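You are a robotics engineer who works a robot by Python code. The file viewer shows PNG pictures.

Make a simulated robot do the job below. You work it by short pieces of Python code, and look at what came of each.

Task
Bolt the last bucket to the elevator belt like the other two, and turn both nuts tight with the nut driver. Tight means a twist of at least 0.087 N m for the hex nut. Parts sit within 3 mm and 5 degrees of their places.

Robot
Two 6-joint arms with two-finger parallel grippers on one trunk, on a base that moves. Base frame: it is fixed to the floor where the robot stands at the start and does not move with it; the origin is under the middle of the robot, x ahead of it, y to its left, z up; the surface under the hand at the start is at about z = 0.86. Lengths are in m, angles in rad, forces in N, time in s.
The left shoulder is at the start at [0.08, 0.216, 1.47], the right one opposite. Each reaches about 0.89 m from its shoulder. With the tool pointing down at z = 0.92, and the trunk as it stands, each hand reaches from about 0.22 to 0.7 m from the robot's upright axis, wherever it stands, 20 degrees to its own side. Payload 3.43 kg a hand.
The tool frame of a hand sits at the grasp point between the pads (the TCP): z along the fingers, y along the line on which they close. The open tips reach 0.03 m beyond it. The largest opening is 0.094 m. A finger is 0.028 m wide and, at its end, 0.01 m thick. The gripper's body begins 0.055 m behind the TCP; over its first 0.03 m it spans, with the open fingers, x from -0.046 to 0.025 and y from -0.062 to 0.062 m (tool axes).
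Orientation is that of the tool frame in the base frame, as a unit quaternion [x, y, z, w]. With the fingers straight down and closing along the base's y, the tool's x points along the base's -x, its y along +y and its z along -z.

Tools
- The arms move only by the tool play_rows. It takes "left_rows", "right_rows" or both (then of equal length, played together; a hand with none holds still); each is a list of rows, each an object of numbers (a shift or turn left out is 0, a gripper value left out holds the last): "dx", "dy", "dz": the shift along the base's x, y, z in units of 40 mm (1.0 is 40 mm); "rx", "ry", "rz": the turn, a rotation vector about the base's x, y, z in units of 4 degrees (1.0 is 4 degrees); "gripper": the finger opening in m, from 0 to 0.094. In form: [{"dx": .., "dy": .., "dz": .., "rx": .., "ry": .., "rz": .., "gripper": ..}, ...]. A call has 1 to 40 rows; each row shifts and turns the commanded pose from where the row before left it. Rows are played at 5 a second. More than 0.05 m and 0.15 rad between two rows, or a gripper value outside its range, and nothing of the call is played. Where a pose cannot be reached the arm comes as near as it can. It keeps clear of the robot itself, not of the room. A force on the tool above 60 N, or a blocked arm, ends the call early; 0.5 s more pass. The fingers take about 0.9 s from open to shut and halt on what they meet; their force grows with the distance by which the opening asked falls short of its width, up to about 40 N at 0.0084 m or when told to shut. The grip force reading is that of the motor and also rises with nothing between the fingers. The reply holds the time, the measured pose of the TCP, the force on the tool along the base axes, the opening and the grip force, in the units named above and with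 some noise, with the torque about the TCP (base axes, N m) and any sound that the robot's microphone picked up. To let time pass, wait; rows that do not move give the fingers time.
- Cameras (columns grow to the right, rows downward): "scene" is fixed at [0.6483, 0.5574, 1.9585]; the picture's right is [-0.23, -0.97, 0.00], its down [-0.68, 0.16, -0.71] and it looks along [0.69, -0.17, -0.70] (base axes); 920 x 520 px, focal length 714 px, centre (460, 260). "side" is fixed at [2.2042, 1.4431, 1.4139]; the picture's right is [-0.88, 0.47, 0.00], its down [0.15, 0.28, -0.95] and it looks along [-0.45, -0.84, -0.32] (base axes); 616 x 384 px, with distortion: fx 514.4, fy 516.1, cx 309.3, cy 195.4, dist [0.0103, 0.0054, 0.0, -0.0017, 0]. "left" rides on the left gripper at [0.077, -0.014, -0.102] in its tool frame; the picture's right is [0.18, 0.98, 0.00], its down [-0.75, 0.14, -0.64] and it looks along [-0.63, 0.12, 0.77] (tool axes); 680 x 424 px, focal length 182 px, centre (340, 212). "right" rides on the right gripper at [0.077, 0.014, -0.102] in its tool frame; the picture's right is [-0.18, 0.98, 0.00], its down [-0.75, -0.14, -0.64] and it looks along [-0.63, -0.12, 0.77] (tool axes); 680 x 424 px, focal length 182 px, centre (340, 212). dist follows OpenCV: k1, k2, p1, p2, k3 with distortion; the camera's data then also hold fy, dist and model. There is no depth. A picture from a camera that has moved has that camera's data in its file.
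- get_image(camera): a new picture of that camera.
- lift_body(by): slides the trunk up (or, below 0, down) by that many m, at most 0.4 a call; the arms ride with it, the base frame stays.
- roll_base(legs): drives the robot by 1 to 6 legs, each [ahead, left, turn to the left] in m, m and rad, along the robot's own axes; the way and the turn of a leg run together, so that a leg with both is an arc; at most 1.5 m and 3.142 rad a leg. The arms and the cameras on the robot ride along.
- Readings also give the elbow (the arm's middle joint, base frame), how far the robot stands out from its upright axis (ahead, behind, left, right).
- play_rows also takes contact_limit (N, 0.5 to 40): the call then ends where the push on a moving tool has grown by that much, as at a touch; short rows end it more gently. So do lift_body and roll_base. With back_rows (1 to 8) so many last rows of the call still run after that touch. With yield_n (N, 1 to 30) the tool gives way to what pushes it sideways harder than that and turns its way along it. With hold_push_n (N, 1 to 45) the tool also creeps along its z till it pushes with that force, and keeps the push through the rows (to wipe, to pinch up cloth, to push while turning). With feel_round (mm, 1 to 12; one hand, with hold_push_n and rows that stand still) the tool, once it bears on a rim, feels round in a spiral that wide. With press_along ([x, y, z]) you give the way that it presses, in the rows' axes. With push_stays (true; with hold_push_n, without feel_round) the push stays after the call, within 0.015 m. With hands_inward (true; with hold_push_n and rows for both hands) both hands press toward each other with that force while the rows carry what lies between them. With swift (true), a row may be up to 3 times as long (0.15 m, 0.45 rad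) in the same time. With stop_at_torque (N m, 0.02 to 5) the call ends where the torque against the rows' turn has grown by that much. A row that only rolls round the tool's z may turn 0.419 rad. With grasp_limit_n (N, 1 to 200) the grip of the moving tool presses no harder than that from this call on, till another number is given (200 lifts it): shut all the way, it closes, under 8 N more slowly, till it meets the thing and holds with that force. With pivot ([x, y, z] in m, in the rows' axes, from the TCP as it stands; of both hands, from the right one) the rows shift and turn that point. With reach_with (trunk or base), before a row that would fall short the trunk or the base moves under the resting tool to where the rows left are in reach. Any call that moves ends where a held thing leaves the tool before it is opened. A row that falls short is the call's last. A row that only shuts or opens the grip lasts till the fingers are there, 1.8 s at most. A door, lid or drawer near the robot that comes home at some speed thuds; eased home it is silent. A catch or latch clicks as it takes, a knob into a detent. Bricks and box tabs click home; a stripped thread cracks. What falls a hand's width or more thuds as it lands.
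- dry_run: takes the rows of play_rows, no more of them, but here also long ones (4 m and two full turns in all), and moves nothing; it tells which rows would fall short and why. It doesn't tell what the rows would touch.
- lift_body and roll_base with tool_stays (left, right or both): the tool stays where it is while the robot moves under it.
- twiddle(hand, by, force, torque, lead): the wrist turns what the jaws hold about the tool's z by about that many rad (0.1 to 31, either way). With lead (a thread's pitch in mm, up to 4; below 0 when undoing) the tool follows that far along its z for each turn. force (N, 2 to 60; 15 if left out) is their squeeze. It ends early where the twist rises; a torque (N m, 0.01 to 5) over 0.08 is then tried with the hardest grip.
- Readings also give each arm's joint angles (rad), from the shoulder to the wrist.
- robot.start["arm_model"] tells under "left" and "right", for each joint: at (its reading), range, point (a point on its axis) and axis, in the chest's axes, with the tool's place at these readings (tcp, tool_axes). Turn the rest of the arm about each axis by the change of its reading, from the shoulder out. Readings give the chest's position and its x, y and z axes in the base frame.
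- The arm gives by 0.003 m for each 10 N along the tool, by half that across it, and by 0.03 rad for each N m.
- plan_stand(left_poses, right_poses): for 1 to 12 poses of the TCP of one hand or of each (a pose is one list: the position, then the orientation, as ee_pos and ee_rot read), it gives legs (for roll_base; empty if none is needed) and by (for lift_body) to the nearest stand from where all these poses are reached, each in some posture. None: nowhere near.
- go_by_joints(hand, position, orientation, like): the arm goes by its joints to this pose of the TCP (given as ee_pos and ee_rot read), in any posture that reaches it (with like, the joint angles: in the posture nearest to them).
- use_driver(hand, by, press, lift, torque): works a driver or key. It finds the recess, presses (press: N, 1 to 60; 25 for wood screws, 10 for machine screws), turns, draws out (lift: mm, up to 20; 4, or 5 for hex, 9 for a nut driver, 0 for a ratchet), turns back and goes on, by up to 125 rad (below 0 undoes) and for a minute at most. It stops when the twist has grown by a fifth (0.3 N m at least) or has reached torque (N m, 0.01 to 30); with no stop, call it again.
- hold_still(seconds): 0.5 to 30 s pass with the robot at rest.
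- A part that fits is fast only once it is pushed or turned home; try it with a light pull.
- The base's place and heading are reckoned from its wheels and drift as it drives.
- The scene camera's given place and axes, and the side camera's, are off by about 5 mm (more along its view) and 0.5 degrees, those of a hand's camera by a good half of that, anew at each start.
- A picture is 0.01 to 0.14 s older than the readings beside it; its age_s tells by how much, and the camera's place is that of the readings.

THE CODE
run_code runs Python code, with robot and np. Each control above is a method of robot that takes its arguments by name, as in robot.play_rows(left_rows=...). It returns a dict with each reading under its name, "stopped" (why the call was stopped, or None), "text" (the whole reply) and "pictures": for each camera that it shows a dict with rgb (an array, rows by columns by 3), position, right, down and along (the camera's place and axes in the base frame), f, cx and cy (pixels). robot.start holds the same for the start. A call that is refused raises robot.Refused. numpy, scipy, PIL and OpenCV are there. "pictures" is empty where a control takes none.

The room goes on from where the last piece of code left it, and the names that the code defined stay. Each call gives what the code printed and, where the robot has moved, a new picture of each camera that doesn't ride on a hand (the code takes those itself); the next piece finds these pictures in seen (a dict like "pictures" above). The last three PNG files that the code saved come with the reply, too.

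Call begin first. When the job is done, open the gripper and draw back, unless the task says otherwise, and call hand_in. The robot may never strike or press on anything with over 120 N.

Request:
begin()

```text
The code runs in /workdir/runs/start0.
time: 0.0
left_ee_pos: [0.5507, 0.2812, 1.0284]
left_ee_rot: [0.0, 1.0, 0.0, -0.001]
left_wrist_force: [0.2, 0.6, 0.3]
left_wrist_torque: [0.02, -0.04, -0.02]
left_opening: 0.0941
left_gripper_force: 0.1
left_joint angles: [0.14, 0.375, 0.0, 1.59, 0.0, -1.963, -0.14]
left_elbow: [0.2441, 0.2387, 1.1463]
right_ee_pos: [0.5321, -0.2511, 1.0277]
right_ee_rot: [0.0, 1.0, 0.0, 0.0]
right_wrist_force: [0.5, -0.2, -0.5]
right_wrist_torque: [-0.01, -0.01, 0.01]
right_opening: 0.0937
right_gripper_force: 0.0
right_joint angles: [0.079, 0.314, 0.0, 1.679, 0.0, -1.995, -0.079]
right_elbow: [0.2234, -0.2257, 1.1365]
trunk travel left (down, up): [-0.801, 0.039]
robot x, y, heading: [0.0026, 0.0001, -0.0]
stands out: [0.596, 0.332, 0.344, 0.313]
chest position: [-0.0006, 0.0004, 1.4703]
chest axes: [[1.0, 0.0, -0.0003], [0.0, 1.0, 0.0], [0.0003, 0.0, 1.0]]
at 0 s; pictures: scene, side
```

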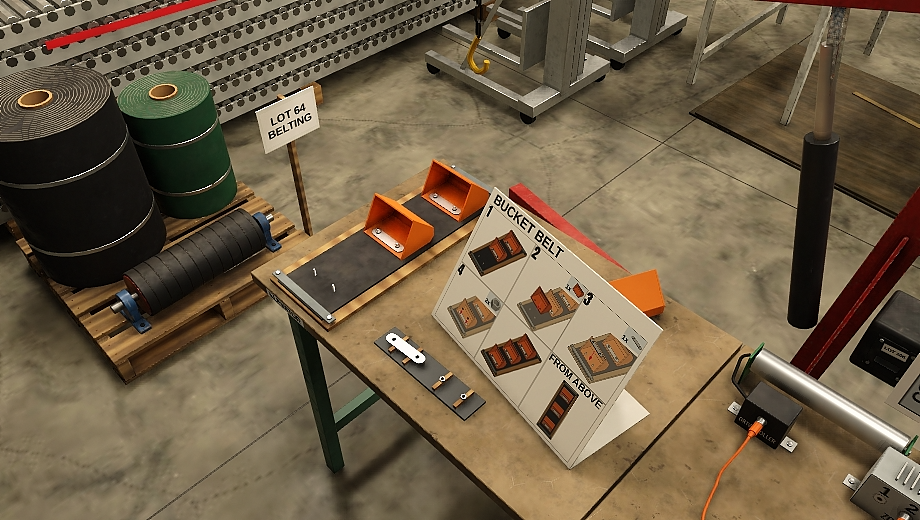

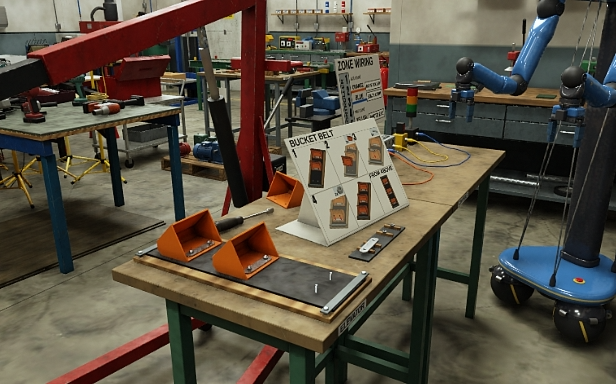

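```python
from PIL import Image
import cv2
print(robot.start.keys())
for k,v in robot.start['pictures'].items():
    print(k,{a:(b if a!='rgb' else b.shape) for a,b in v.items()})
print(robot.start['arm_model'])
def crop(p,box,s,name):
    im=Image.fromarray(p['rgb'] if isinstance(p,dict) else p).crop(box)
    im=im.resize((int(im.width*s),int(im.height*s)),Image.LANCZOS); im.save(name)
P=robot.start['pictures']
crop(P['scene'],(420,170,680,480),4,'a.png')
crop(P['scene'],(240,140,520,430),4,'b.png')
crop(P['side'],(100,110,430,350),4,'c.png')
```

```text
dict_keys(['stopped', 'text', 'time', 'left_ee_pos', 'left_ee_rot', 'left_wrist_force', 'left_wrist_torque', 'left_opening', 'left_gripper_force', 'left_joint angles', 'left_elbow', 'right_ee_pos', 'right_ee_rot', 'right_wrist_force', 'right_wrist_torque', 'right_opening', 'right_gripper_force', 'right_joint angles', 'right_elbow', 'trunk travel left (down, up)', 'robot x, y, heading', 'stands out', 'chest position', 'chest axes', 'pictures', 'arm_model'])
scene {'position': array([0.6483, 0.5574, 1.9585]), 'right': array([-0.2342, -0.9722,  0.    ]), 'down': array([-0.6817,  0.1642, -0.713 ]), 'along': array([ 0.6931, -0.167 , -0.7012]), 'f': 714.3, 'cx': 460.0, 'cy': 260.0, 'age_s': 0.047, 'rgb': (520, 920, 3)}
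right {'position': array([ 0.4545, -0.2367,  1.1288]), 'right': array([1.832e-01, 9.831e-01, 2.000e-04]), 'down': array([ 0.7533, -0.1405,  0.6425]), 'along': array([ 0.6316, -0.1175, -0.7663]), 'f': 182.3, 'cx': 340.0, 'cy': 212.0, 'age_s': 0.032, 'rgb': (424, 680, 3)}
left {'position': array([0.4727, 0.2682, 1.1296]), 'right': array([-1.858e-01,  9.826e-01,  3.000e-04]), 'down': array([0.7533, 0.1423, 0.6421]), 'along': array([ 0.6309,  0.1196, -0.7666]), 'f': 182.3, 'cx': 340.0, 'cy': 212.0, 'age_s': 0.025, 'rgb': (424, 680, 3)}
side {'position': array([2.2042, 1.4431, 1.4139]), 'right': array([-0.8821,  0.471 ,  0.    ]), 'down': array([ 0.1487,  0.2785, -0.9488]), 'along': array([-0.4469, -0.837 , -0.3157]), 'f': 514.4, 'cx': 309.3, 'cy': 195.4, 'fy': 516.1, 'dist': array([ 0.0103,  0.0054,  0.    , -0.0017,  0.    ]), 'model': 'radial', 'age_s': 0.017, 'rgb': (384, 616, 3)}
{'left': {'at': [0.1405, 0.3749, 0.0, 1.58912, 0.0, -1.96384, -0.14032], 'range': [[-1.8675, 1.8675], [-1.15192, 2.16421], [0.0, 0.0], [0.03491, 2.56563], [-2.86234, 2.86234], [-2.00713, 2.00713], [-3.00197, 3.00197]], 'point': [[0.0796, 0.2156, 0.1021], [0.0796, 0.2156, 0.0002], [0.1191, 0.2212, -0.1009], [0.2452, 0.239, -0.3234], [0.3522, 0.2541, -0.3187], [0.5497, 0.282, -0.2359], [0.5497, 0.2821, -0.3059]], 'axis': [[-0.0003, 0.0, 1.0], [0.14, -0.9902, 0.0], [0.0, 0.0, 0.0], [0.14, -0.9902, 0.0], [-0.9145, -0.1293, -0.3834], [0.14, -0.9902, 0.0], [-0.0004, -0.0001, 1.0]], 'slides': [False, False, False, False, False, False, False], 'tcp': [0.5497, 0.2821, -0.4409], 'tool_axes': [[-1.0, 0.0, -0.0004], [0.0, 1.0, 0.0001], [0.0004, 0.0001, -1.0]]}, 'right': {'at': [0.07889, 0.31486, 0.0, 1.67988, 0.0, -1.99474, -0.07906], 'range': [[-1.8675, 1.8675], [-1.15192, 2.16421], [0.0, 0.0], [0.03491, 2.56563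], [-2.86234, 2.86234], [-2.00713, 2.00713], [-3.00197, 3.00197]], 'point': [[0.0796, -0.2156, 0.1021], [0.0796, -0.2156, 0.0002], [0.1132, -0.2183, -0.1031], [0.2267, -0.2273, -0.3329], [0.3342, -0.2358, -0.3248], [0.5304, -0.2513, -0.2359], [0.5304, -0.2513, -0.3059]], 'axis': [[0.0003, 0.0, -1.0], [-0.0789, -0.9969, 0.0], [0.0, 0.0, 0.0], [-0.0789, -0.9969, 0.0], [0.9085, -0.0719, 0.4116], [-0.0789, -0.9969, 0.0], [0.0003, 0.0, -1.0]], 'slides': [False, False, False, False, False, False, False], 'tcp': [0.5305, -0.2513, -0.4409], 'tool_axes': [[-1.0, 0.0, -0.0003], [0.0, 1.0, 0.0], [0.0003, 0.0, -1.0]]}}
at 0 s; pictures: a.png, b.png, c.png
```

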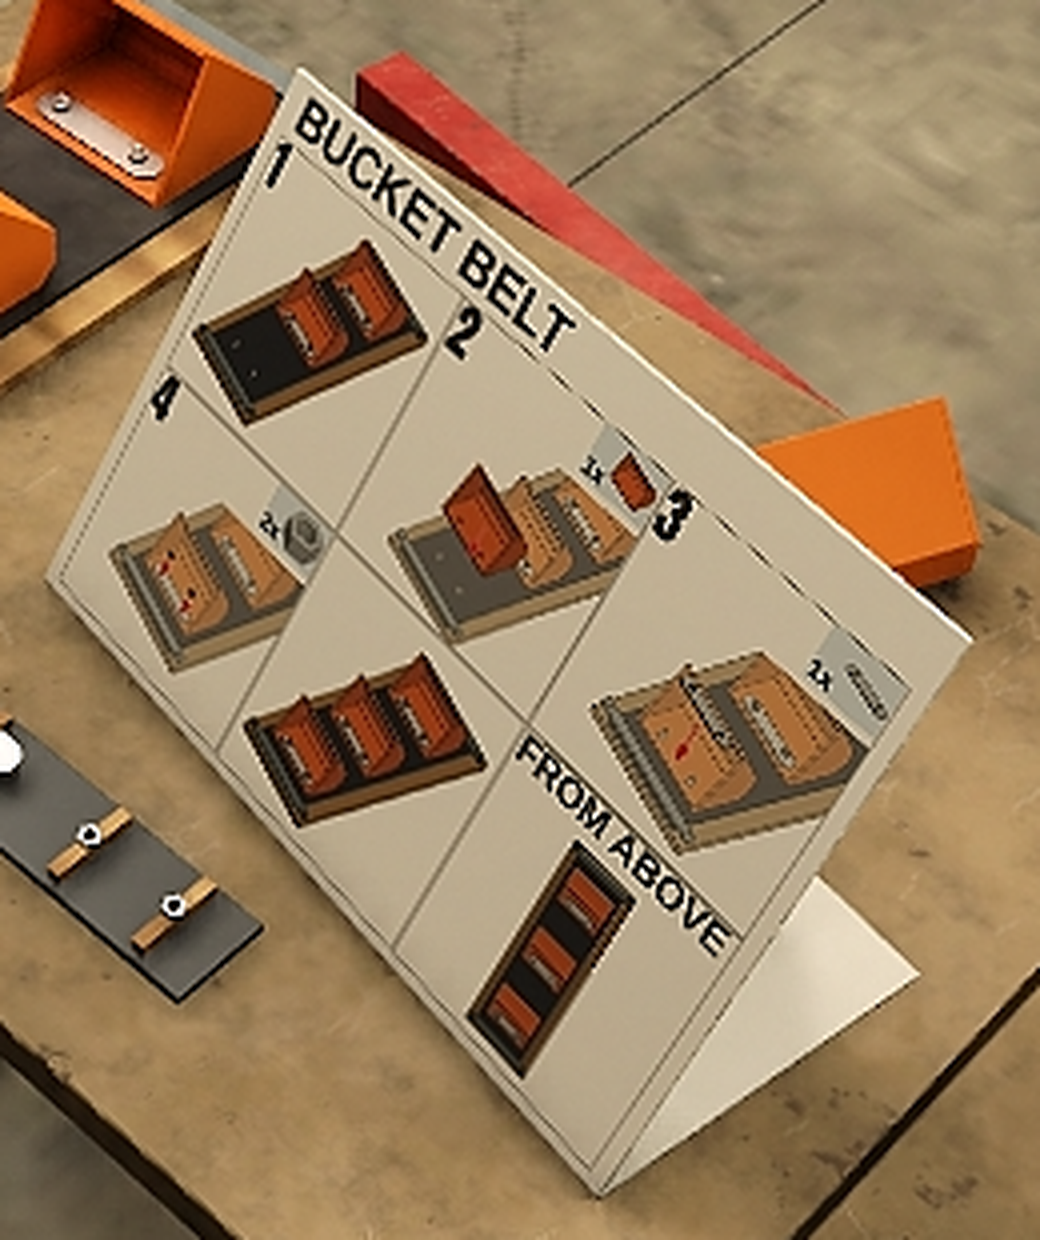

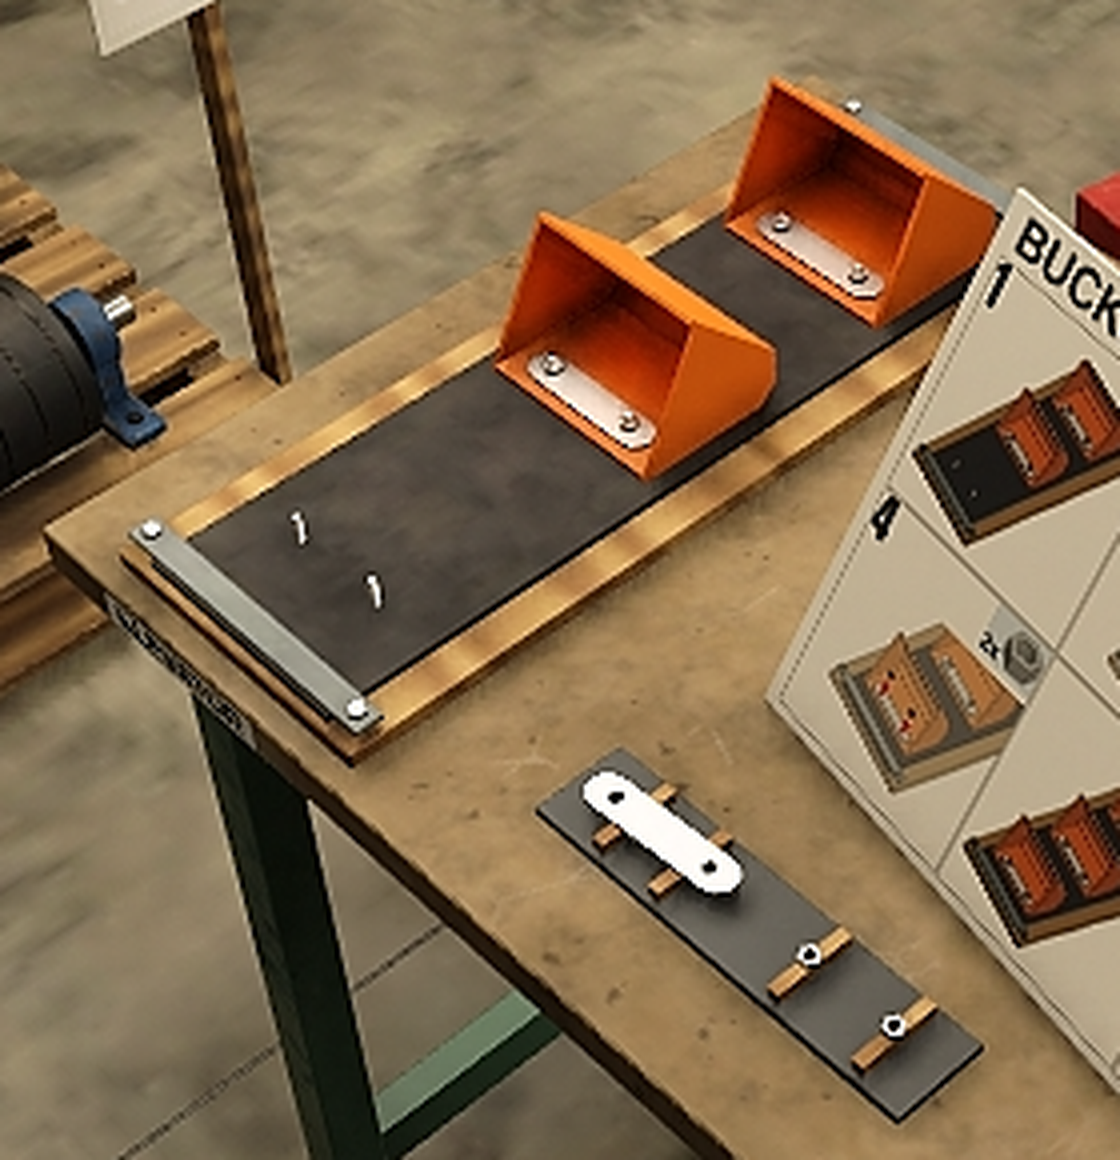

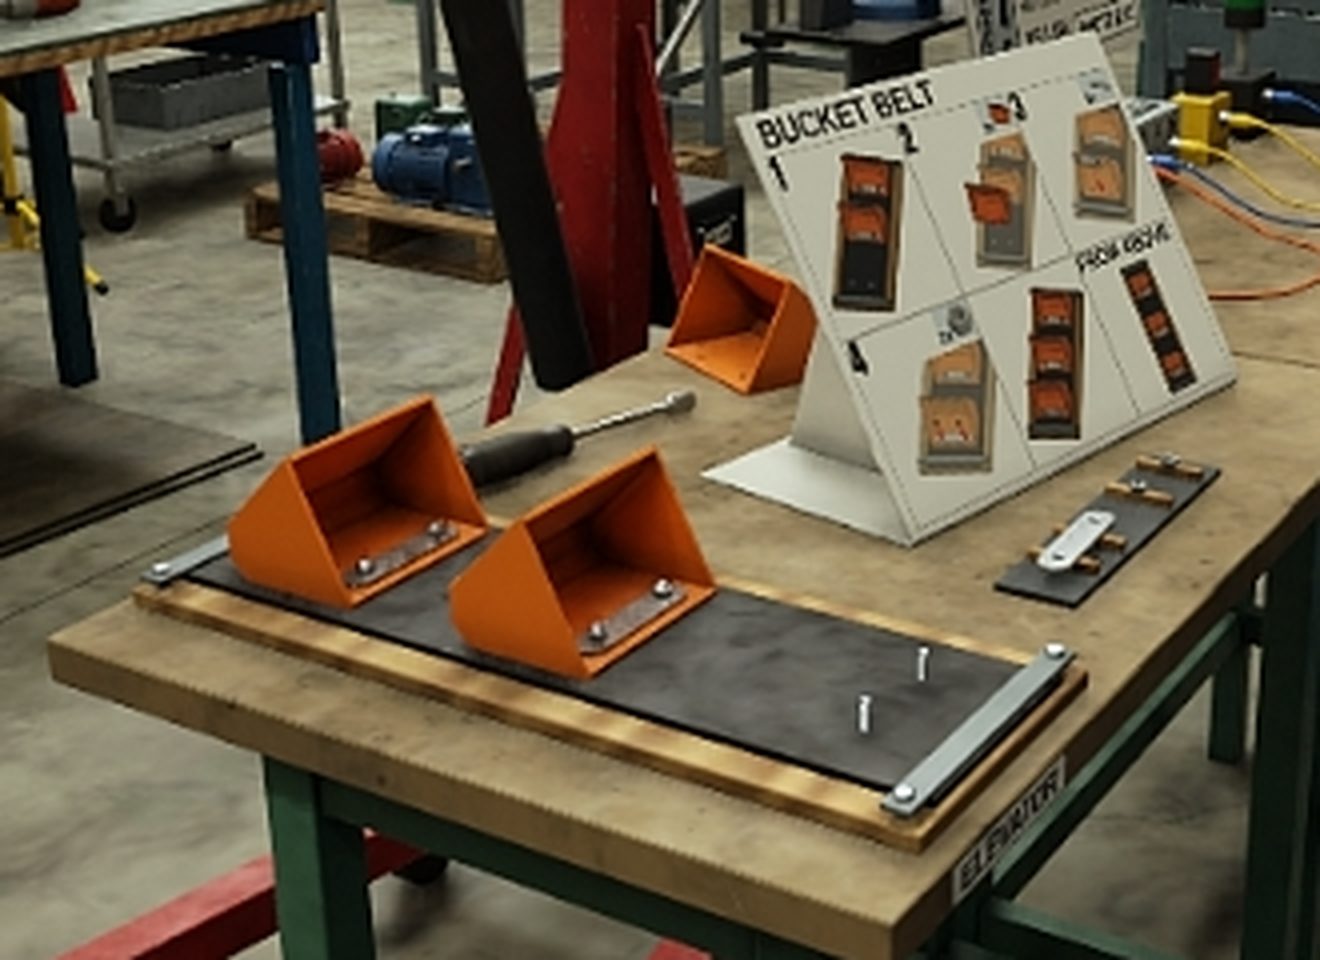

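```python
from scipy.spatial.transform import Rotation as Rot
np.set_printoptions(precision=4,suppress=True,linewidth=150)
def ray(p,u,v):
    f=p['f']; fy=p.get('fy',f)
    if 'dist' in p:
        K=np.array([[f,0,p['cx']],[0,fy,p['cy']],[0,0,1]])
        x,y=cv2.undistortPoints(np.array([[[u,v]]],float),K,np.array(p['dist']))[0,0]
    else: x,y=(u-p['cx'])/f,(v-p['cy'])/fy
    d=np.array(p['along'])+x*np.array(p['right'])+y*np.array(p['down'])
    return np.array(p['position']),d/np.linalg.norm(d)
def onz(p,u,v,z):
    o,d=ray(p,u,v); return o+d*(z-o[2])/d[2]
def proj(p,X):
    X=np.atleast_2d(X)-p['position']
    x,y,z=X@p['right'],X@p['down'],X@p['along']
    x=x/z;y=y/z
    if 'dist' in p:
        k1,k2,p1,p2,k3=p['dist']; r2=x*x+y*y; m=1+k1*r2+k2*r2*r2
        x,y=x*m+2*p1*x*y+p2*(r2+2*x*x),y*m+p1*(r2+2*y*y)+2*p2*x*y
    return np.c_[p['cx']+p['f']*x,p['cy']+p.get('fy',p['f'])*y]
def tri(obs):
    A=np.zeros((3,3));b=np.zeros(3);rs=[]
    for p,u,v in obs:
        o,d=ray(p,u,v);M=np.eye(3)-np.outer(d,d);A+=M;b+=M@o;rs.append((o,M))
    X=np.linalg.solve(A,b); return X,[round(float(np.linalg.norm(M@(X-o))),4) for o,M in rs]
S,D=P['scene'],P['side']
sb=lambda x,y:(S,240+x/4,140+y/4)
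sc=lambda x,y:(D,100+x/4,110+y/4)
sa=lambda x,y:(S,420+x/4,170+y/4)
for n,o in dict(boltL=[sb(302,543),sc(865,730)],boltR=[sb(378,607),sc(923,680)],boltLtop=[sb(297,514),sc(866,697)],boltRtop=[sb(373,578),sc(924,648)],
  corner=[sb(46,530),sc(893,925)],clampL=[sb(151,529),sc(905,793)],clampR=[sb(358,708),sc(1055,651)],
  b2_lipL=[sb(543,213),sc(543-54,522)],b2_lipR=[sb(692,320),sc(655,447)],b2_backL=[sb(497,368),sc(587,678)],b2_backR=[sb(645,478),sc(718,590)],
  b2nutL=[sb(550,364),sc(597,631)],b2nutR=[sb(629,422),sc(663,588)],
  nut1=[sb(810,955),sc(1139,486)],nut2=[sb(894,1025),sc(1171,460)],
  signTL=[sa(300,70),sc(738,117)],signTR=[sa(972,640),sc(1098,35)],signBL=[sa(48,580),sc(912,545)],signBR=[sa(598,1195),sc(1238,385)],
  ).items(): print(n,*tri(o))
for n,o in dict(drvtip=sc(690,402),drvh=sc(570,440),drvend=sc(470,470),bk1=sc(665,352),bk2=sc(748,393),farcorner=sc(48,640)).items(): print(n,onz(*o,0.87))
Image.fromarray(np.vstack([P['left']['rgb'],P['right']['rgb']])).save('a.png')
```

```text
boltL [1.7397 0.6066 0.8814] [0.0014, 0.0014]
boltR [1.6847 0.5728 0.8811] [0.0015, 0.0015]
boltLtop [1.7402 0.6068 0.9015] [0.0005, 0.0005]
boltRtop [1.6853 0.5732 0.9013] [0.0007, 0.0007]
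corner [1.7993 0.7406 0.8632] [0.0007, 0.0007]
clampL [1.7597 0.6824 0.8898] [0.001, 0.001]
clampR [1.6105 0.5902 0.8891] [0.0009, 0.0009]
b2_lipL [1.8833 0.4486 0.9651] [0.005, 0.005]
b2_lipR [1.7641 0.3897 0.9703] [0.0001, 0.0001]
b2_backL [1.8484 0.488  0.884 ] [0.0009, 0.0009]
b2_backR [1.74   0.4237 0.886 ] [0.0005, 0.0005]
b2nutL [1.8311 0.46   0.8961] [0.0007, 0.0007]
b2nutR [1.7757 0.4253 0.8955] [0.001, 0.001]
nut1 [1.4177 0.4045 0.8828] [0.0011, 0.0011]
nut2 [1.3705 0.3766 0.8832] [0.0006, 0.0006]
signTL [1.6405 0.2515 1.1286] [0.0009, 0.0009]
signTR [1.2506 0.0978 1.1275] [0.001, 0.001]
signBL [1.5858 0.3892 0.8688] [0.001, 0.001]
signBR [1.1985 0.2354 0.8657] [0.0001, 0.0001]
drvtip [1.6033 0.0772 0.87  ]
drvh [1.7138 0.1096 0.87  ]
drvend [1.7971 0.1313 0.87  ]
bk1 [ 1.5722 -0.0419  0.87  ]
bk2 [1.5551 0.0799 0.87  ]
farcorner [2.0979 0.2687 0.87  ]
at 0 s; pictures: a.png
```

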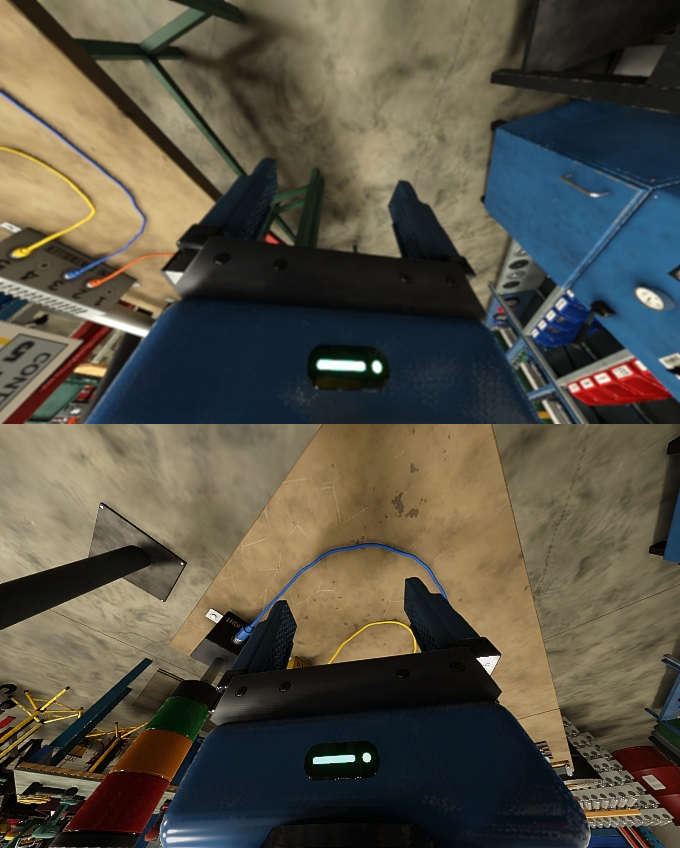

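```python
def ortho(p,z,xr,yr,res,R2=None,org=(0,0)):
    # image: right=+x, up=+y (in frame R2/org)
    xs=np.arange(xr[0],xr[1],res); ys=np.arange(yr[1],yr[0],-res)
    X,Y=np.meshgrid(xs,ys); W=np.c_[X.ravel(),Y.ravel()]
    if R2 is not None: W=W@R2.T
    W=np.c_[W+org,np.full(len(W),z)]
    uv=proj(p,W); bad=((W-p['position'])@p['along'])<0.005; uv[bad]=-10
    uv=np.clip(uv,-100,5000)
    return cv2.remap(p['rgb'],(uv[:,0].reshape(X.shape)-0.5).astype(np.float32),(uv[:,1].reshape(X.shape)-0.5).astype(np.float32),cv2.INTER_CUBIC)
def grid(im,xr,yr,res,step,fmt='%.1f',col=(0,255,255)):
    im=im.copy(); o=im.copy()
    for x in np.arange(np.ceil(xr[0]/step)*step,xr[1],step):
        c=int(round((x-xr[0])/res)); cv2.line(o,(c,0),(c,im.shape[0]),col,1); cv2.putText(im,fmt%x,(c+2,12),0,0.4,col,1);cv2.putText(o,fmt%x,(c+2,12),0,0.4,col,1)
    for y in np.arange(np.ceil(yr[0]/step)*step,yr[1],step):
        r=int(round((yr[1]-y)/res)); cv2.line(o,(0,r),(im.shape[1],r),col,1); cv2.putText(im,fmt%y,(2,r-2),0,0.4,col,1);cv2.putText(o,fmt%y,(2,r-2),0,0.4,col,1)
    return cv2.addWeighted(im,0.65,o,0.35,0)
xr,yr=(-1,4),(-1.5,2.5)
ims=[grid(ortho(P[k],0,xr,yr,0.007),xr,yr,0.007,0.5) for k in ['left','right','scene','side']]
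Image.fromarray(np.vstack([np.hstack(ims[:2]),np.hstack(ims[2:])])).save('a.png')
crop(D,(400,0,616,384),3,'b.png')
```

```text
at 0 s; pictures: a.png, b.png
```

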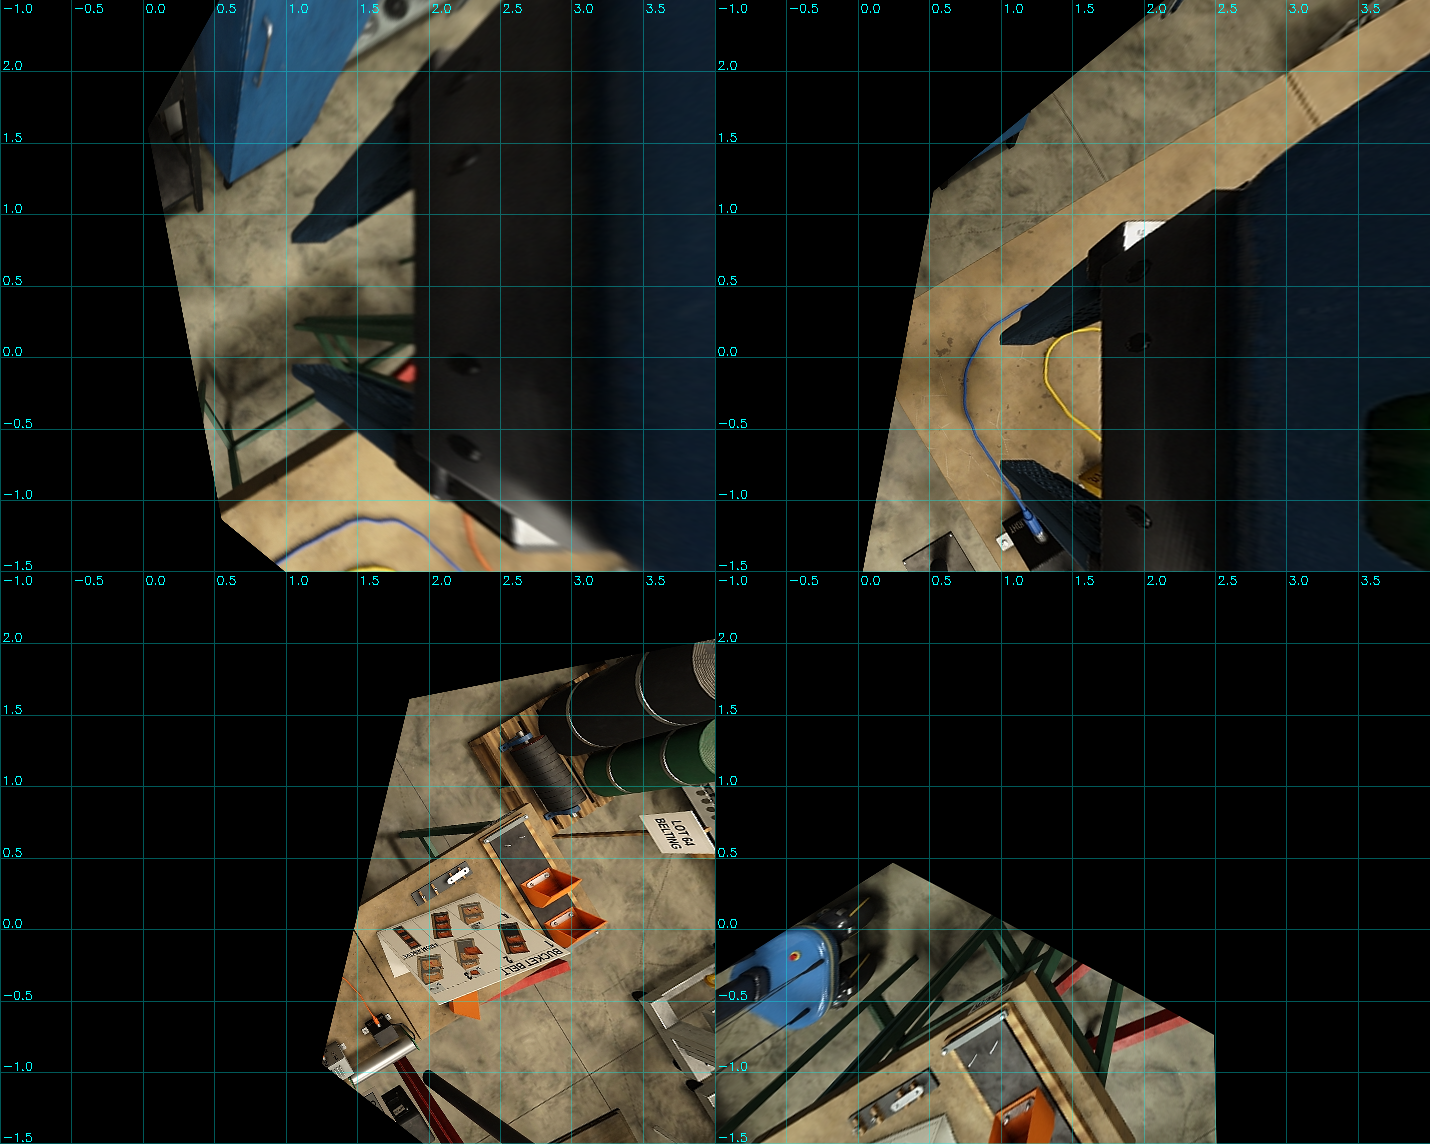

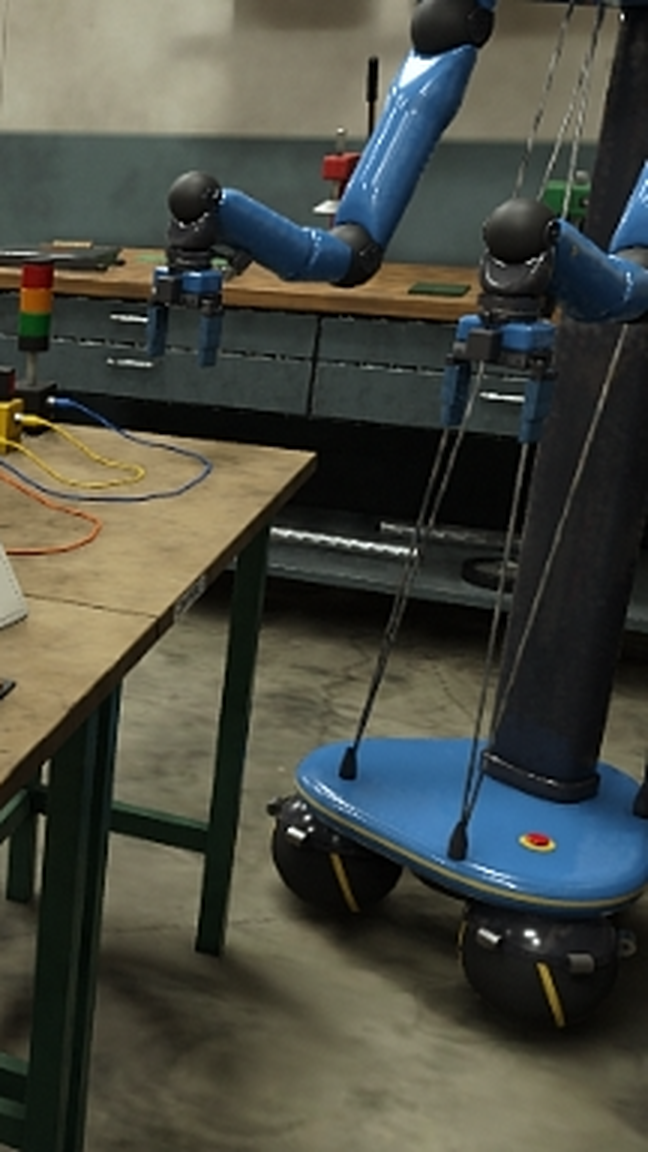

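```python
st=dict(robot.start)
def upd(r):
    global st
    for k,v in r.items():
        if k not in('pictures',): st[k]=v
    return r
def pose(h): return np.array(st[h+'_ee_pos']),Rot.from_quat(st[h+'_ee_rot'])
def show(r,h=None):
    print('t',r.get('time'),'stopped',r.get('stopped'))
    for k in ([h] if h else ['left','right']):
        if k+'_ee_pos' in r:
            print(' ',k,np.array(r[k+'_ee_pos']),np.array(r[k+'_ee_rot']),'F',r[k+'_wrist_force'],'T',r[k+'_wrist_torque'],'op',r[k+'_opening'],'gf',r[k+'_gripper_force'],'q',r[k+'_joint angles'])
def extra(r):
    keys=('time','left_','right_','trunk travel','robot x','stands out','chest')
    ls=[l for l in r['text'].split('\n') if not l.startswith(keys)]
    if ls: print('  >>',' | '.join(ls))
def mkrows(p0,R0,p1,R1,step=0.03,astep=0.12,grip=None,n=None):
    d=np.array(p1)-p0; w=(R1*R0.inv()).as_rotvec()
    if n is None: n=max(1,int(np.ceil(max(np.linalg.norm(d)/step,np.linalg.norm(w)/astep))))
    row=dict(zip(['dx','dy','dz'],map(float,d/n/0.04))); row.update(zip(['rx','ry','rz'],map(float,np.degrees(w)/n/4)))
    if grip is not None: row['gripper']=float(grip)
    return [dict(row) for _ in range(n)]
def play(h,rows,**k):
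    for i in range(0,len(rows),40):
        r=upd(robot.play_rows(**{h+'_rows':rows[i:i+40]},**k))
        if r['stopped']: break
    return r
def move(h,p,R=None,step=0.03,astep=0.12,grip=None,quiet=False,**k):
    p0,R0=pose(h); R=R0 if R is None else R
    r=play(h,mkrows(p0,R0,p0 if p is None else p,R,step,astep,grip),**k)
    if not quiet or r['stopped']: show(r,h); extra(r)
    return r
def dry(h,p,R):
    p0,R0=pose(h)
    r=robot.dry_run(**{h+'_rows':mkrows(p0,R0,p,R,0.05,0.15)}); print(r['text']); return r
def img(c):
    r=robot.get_image(camera=c); upd(r); p=r['pictures'][c]
    if c in('left','right'): p['tcp']=pose(c)
    return p
DOWN=Rot.from_quat([0,1,0,0])
def tool(yaw,pitch=0,roll=0):
    # yaw deg: heading of tool -x; pitch deg: tilt of fingers from down toward heading; roll about the tool z
    return Rot.from_euler('z',yaw,degrees=True)*Rot.from_euler('y',-pitch,degrees=True)*DOWN*Rot.from_euler('z',roll,degrees=True)
AM=robot.start['arm_model']
def fk(h,q,pts=False):
    m=AM[h]; R=Rot.identity(); t=np.zeros(3); ps=[]
    for i in range(7):
        a=np.array(m['axis'][i]); c=np.array(m['point'][i])
        ps.append(R.apply(c)+t)
        if i==2: continue
        Ri=Rot.from_rotvec(a/np.linalg.norm(a)*(q[i]-m['at'][i]))
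        t=R.apply(c-Ri.apply(c))+t; R=R*Ri
    p=R.apply(m['tcp'])+t; Rt=R*Rot.from_matrix(np.array(m['tool_axes']).T)
    return (p,Rt,ps) if pts else (p,Rt)
print(tool(0,45).as_matrix())
dry('left',[0.48,0.25,1.3],tool(0,55)); dry('right',[0.48,-0.25,1.3],tool(0,55))
```

```text
[[-0.7071  0.      0.7071]
 [ 0.      1.      0.    ]
 [-0.7071  0.     -0.7071]]
left hand would fall short: row 7 (row 7: joint 3 at its end (1 is at the shoulder); short by 0.038 m and 0.122 rad; no clear posture reaches the last pose from here; it does with the base -0.071 m ahead and 0.071 to the left; it does with the tool turned by [-0.297, 0.0, -0.436] rad about the base axes; with reach_with the robot looks for a place from which the rows are in reach)
right hand would fall short: row 6, 7 (row 6: joint 3 at its end (1 is at the shoulder); short by 0.003 m and 0.017 rad; no clear posture reaches the last pose from here; it does with the base 0.0 m ahead and 0.1 to the left; it does with the tool turned by [-0.297, 0.0, -0.436] rad about the base axes; with reach_with the robot looks for a place from which the rows are in reach)
at 0 s; pictures: scene, side
```

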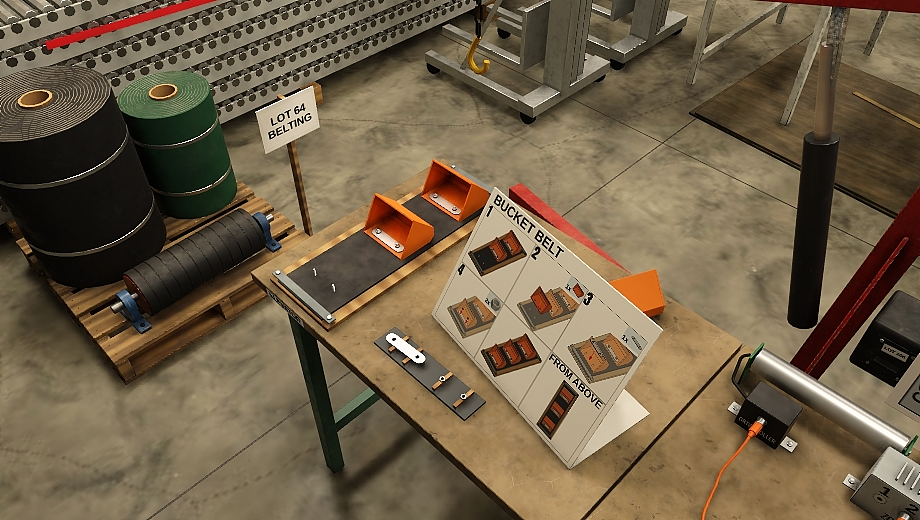

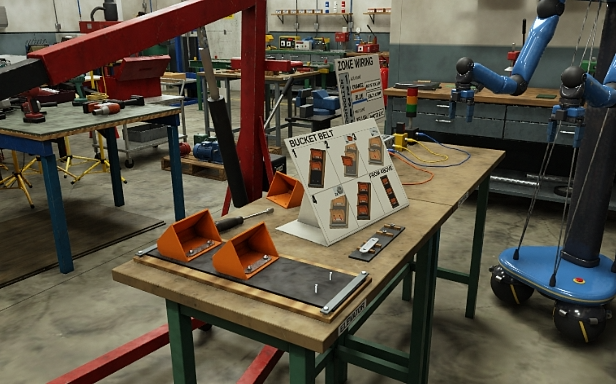

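```python
from scipy.optimize import least_squares
def chest():
    return np.array(st['chest position']),Rot.from_matrix(np.array(st['chest axes']).T)
IDX=[0,1,3,4,5,6]
def ik(h,p,R,q0=None,ch=None):
    cp,cR=chest() if ch is None else ch
    pl=cR.inv().apply(np.array(p)-cp); Rl=cR.inv()*R
    rg=np.array(AM[h]['range'])[IDX]
    q0=np.array(st[h+'_joint angles'] if q0 is None else q0,float)
    def f(x):
        q=np.zeros(7);q[IDX]=x; a,b=fk(h,q)
        return np.r_[a-pl,0.2*(b*Rl.inv()).as_rotvec()]
    s=least_squares(f,np.clip(q0[IDX],rg[:,0]+1e-3,rg[:,1]-1e-3),bounds=(rg[:,0],rg[:,1]),max_nfev=60)
    q=np.zeros(7);q[IDX]=s.x
    return q,float(np.linalg.norm(s.fun)),float(np.min(np.minimum(s.x-rg[:,0],rg[:,1]-s.x)))
r=upd(robot.roll_base(legs=[[0.161,0.311,0]])); show(r); extra(r); print(r['robot x, y, heading'])
def both(pl,Rl,pr,Rr,step=0.03,astep=0.12,**k):
    a=pose('left');b=pose('right')
    n=max(len(mkrows(*a,pl,Rl,step,astep)),len(mkrows(*b,pr,Rr,step,astep)))
    r=upd(robot.play_rows(left_rows=mkrows(*a,pl,Rl,n=n),right_rows=mkrows(*b,pr,Rr,n=n),**k)); show(r); extra(r); return r
x,y,hd=st['robot x, y, heading']
for h,s in(('left',1),('right',-1)): print(ik(h,[x+0.55,y+s*0.22,1.25],tool(0,35)))
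```

```text
t 2.9 stopped None
  left [0.7146 0.6075 1.0269] [-0.002  1.    -0.001  0.   ] F [-1.0, 0.4, -0.7] T [-0.01, -0.01, 0.0] op 0.0941 gf 0.0 q [0.14, 0.375, 0.0, 1.59, 0.0, -1.963, -0.14]
  right [0.6984 0.074  1.0282] [-0.003  1.    -0.001  0.   ] F [-0.2, -0.6, 0.1] T [0.01, -0.03, 0.02] op 0.0937 gf 0.1 q [0.079, 0.314, 0.0, 1.681, 0.0, -1.995, -0.079]
[0.1669, 0.3221, 0.006]
(array([ 0.0042,  0.3831,  0.    ,  2.2697,  0.0048, -2.0071, -0.0059]), 0.008045732107496692, 5.10702591327572e-14)
(array([ 0.0207,  0.3767,  0.    ,  2.2771,  0.0115, -2.0071, -0.007 ]), 0.008298327369498027, 6.661338147750939e-15)
at 3 s; pictures: scene, side
```

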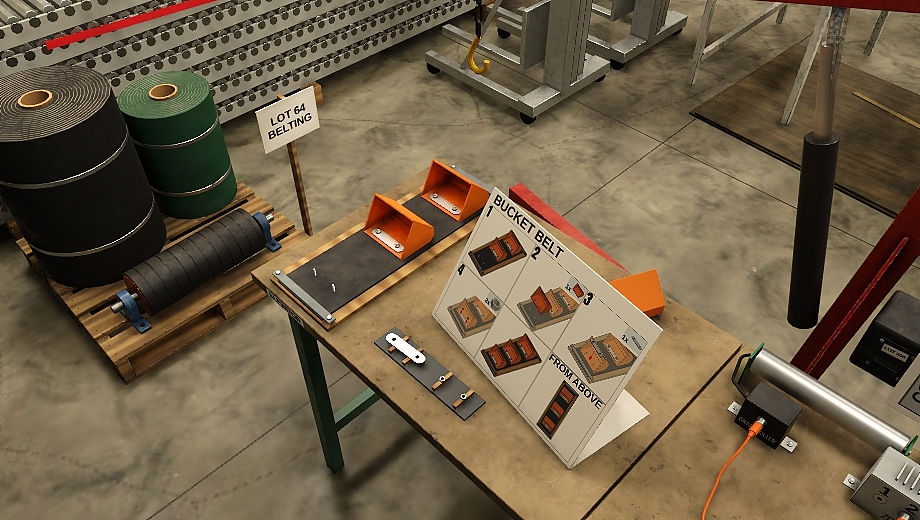

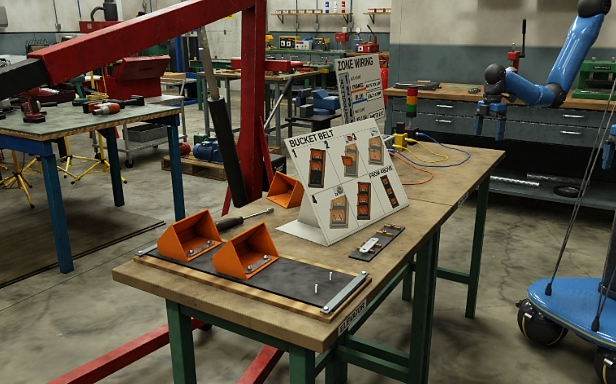

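```python
r=both([x+0.56,y+0.22,1.25],tool(0,45),[x+0.56,y-0.22,1.25],tool(0,45))
L=img('left');Rr=img('right')
def up(p,s=2,flip=True):
    a=p['rgb'] if isinstance(p,dict) else p
    a=cv2.resize(a,None,fx=s,fy=s,interpolation=cv2.INTER_CUBIC)
    return a[::-1,::-1] if flip else a
Image.fromarray(up(L)).save('a.png');Image.fromarray(up(Rr)).save('b.png')
```

```text
t 4.9 stopped None
  left [0.7251 0.5406 1.2526] [-0.001  0.924  0.     0.381] F [0.5, -0.2, 0.4] T [0.04, -0.02, 0.02] op 0.0941 gf 0.1 q [0.005, 0.323, 0.0, 2.314, 0.007, -1.854, -0.002]
  right [0.7264 0.1021 1.2507] [-0.002  0.925  0.003  0.381] F [0.2, -0.7, -0.6] T [0.0, -0.01, 0.0] op 0.0937 gf 0.1 q [0.021, 0.318, 0.0, 2.313, 0.016, -1.848, -0.007]
  >> left joints allow a turn about the tool's z of: [2.967, -2.967] | right joints allow a turn about the tool's z of: [2.967, -2.967]
at 5 s; pictures: scene, side, a.png, b.png
```

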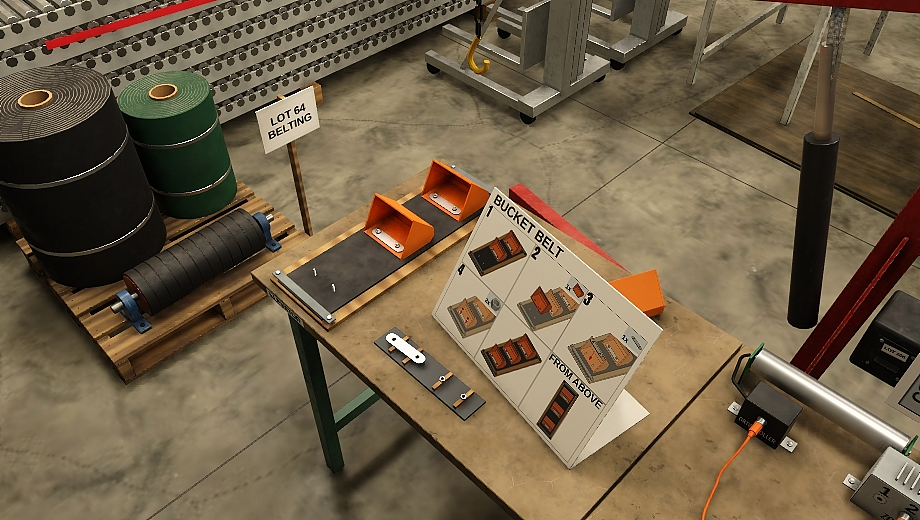

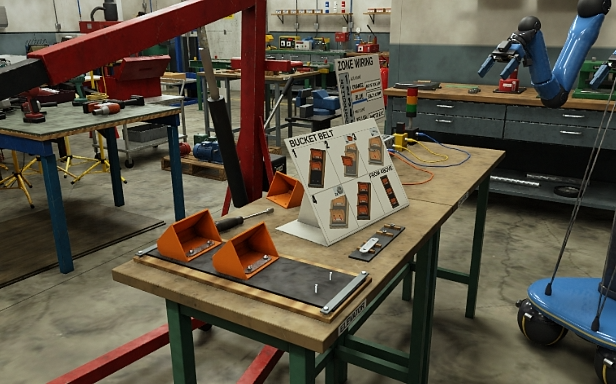

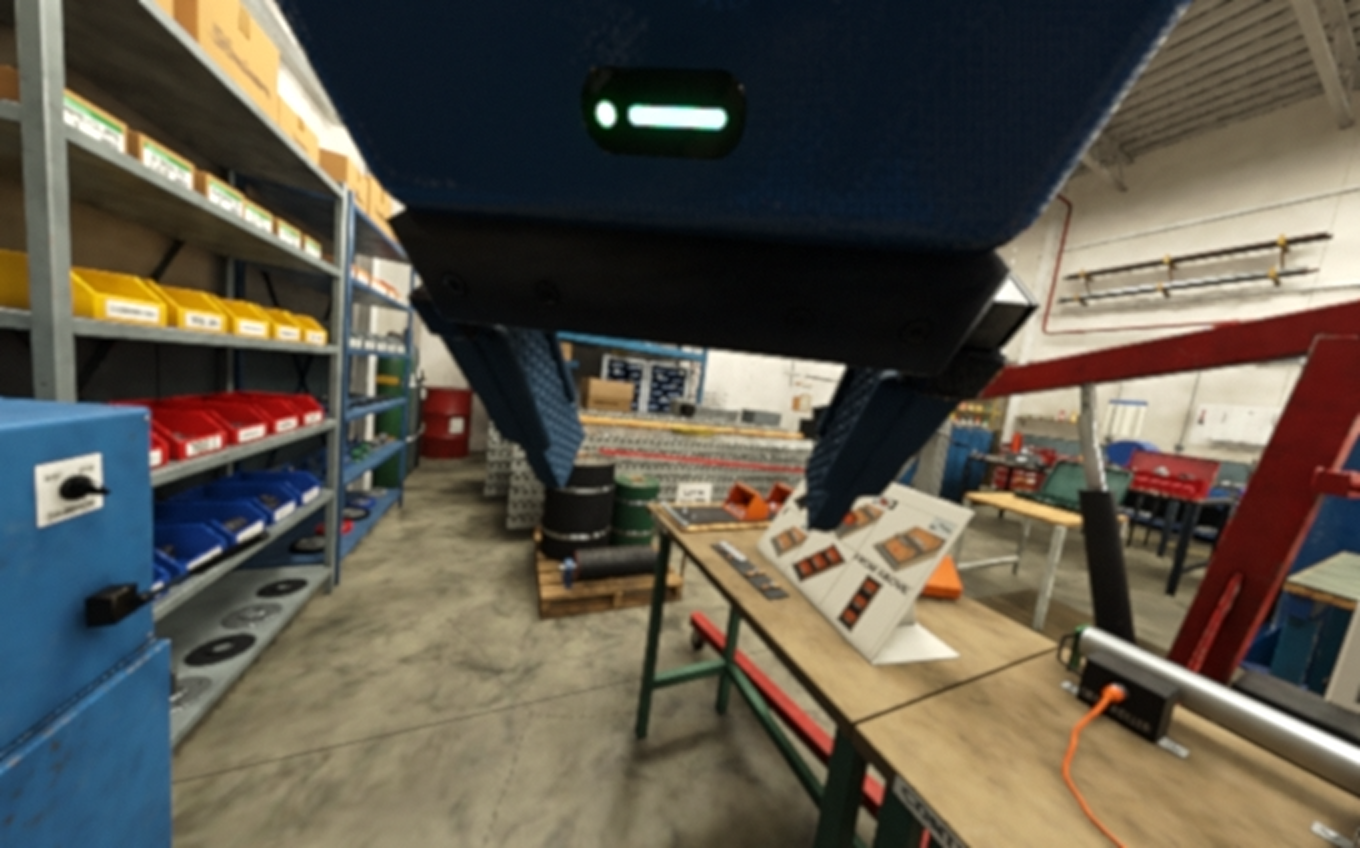

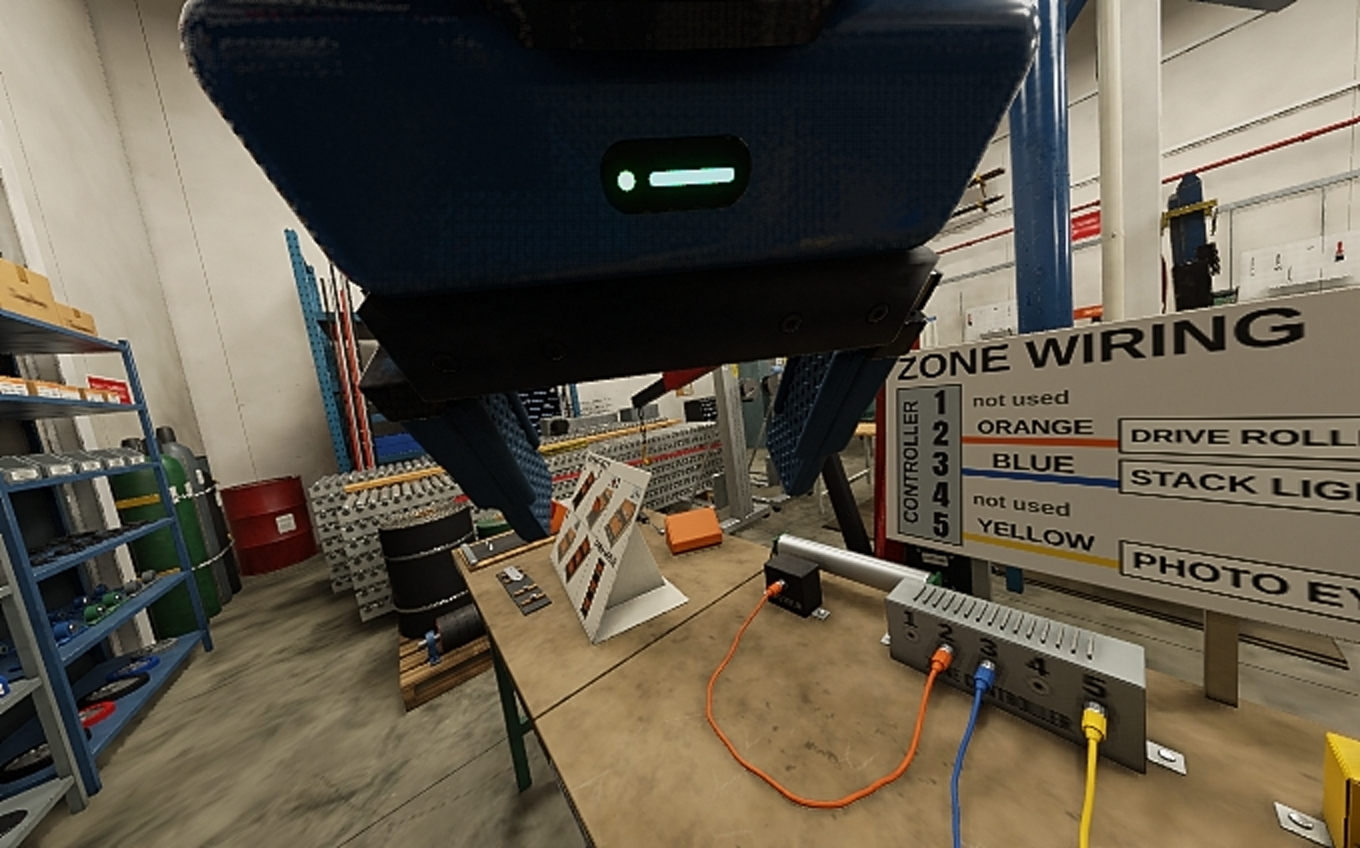

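```python
TH=np.radians(31.6)
U=np.array([np.cos(TH),np.sin(TH),0]);V=np.array([np.sin(TH),-np.cos(TH),0]);Z=np.array([0,0,1.])
ORG=np.array([1.7993,0.7406,0])
def B(u,v,z=0): return ORG+u*U+v*V+z*Z
def toB(p):
    p=np.array(p,float); d=p-ORG
    return np.stack([d@U,d@V,p[...,2]],-1)
HD=np.degrees(TH)-90
def leg_to(u,v,dh=0):
    x,y,hd=st['robot x, y, heading']; d=B(u,v)[:2]-[x,y]
    c,s=np.cos(hd),np.sin(hd)
    return [float(c*d[0]+s*d[1]),float(-s*d[0]+c*d[1]),dh]
def where():
    x,y,hd=st['robot x, y, heading']; print('robot uv',toB([x,y,0])[:2],'rel heading',round(np.degrees(hd)-HD,2),'chest z',st['chest position'][2],st['trunk travel left (down, up)'])
r=upd(robot.roll_base(legs=[leg_to(-0.5,-0.48)])); extra(r); where(); print(r['stopped'])
if not r['stopped']:
    r=upd(robot.roll_base(legs=[[0,0,float(np.radians(HD)-st['robot x, y, heading'][2])]])); show(r); extra(r); where()
L=img('left');Rr=img('right')
Image.fromarray(up(L)).save('a.png');Image.fromarray(up(Rr)).save('b.png')
```

```text
robot uv [-0.4841 -0.4969] rel heading 60.18 chest z 1.4692 [-0.801, 0.039]
None
t 17.0 stopped None
  left [1.6057 0.5485 1.2512] [ 0.448  0.808 -0.185  0.335] F [-0.5, -0.3, 0.0] T [-0.01, 0.0, 0.03] op 0.0941 gf 0.0 q [0.003, 0.318, 0.0, 2.316, 0.005, -1.848, -0.003]
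  right [1.2349 0.3133 1.2505] [ 0.448  0.809 -0.184  0.334] F [0.2, 0.3, -0.3] T [0.01, -0.01, 0.0] op 0.0937 gf 0.0 q [0.021, 0.318, 0.0, 2.313, 0.017, -1.848, -0.007]
robot uv [-0.4889 -0.4951] rel heading 0.53 chest z 1.4691 [-0.801, 0.039]
at 17 s; pictures: scene, side, a.png, b.png
```

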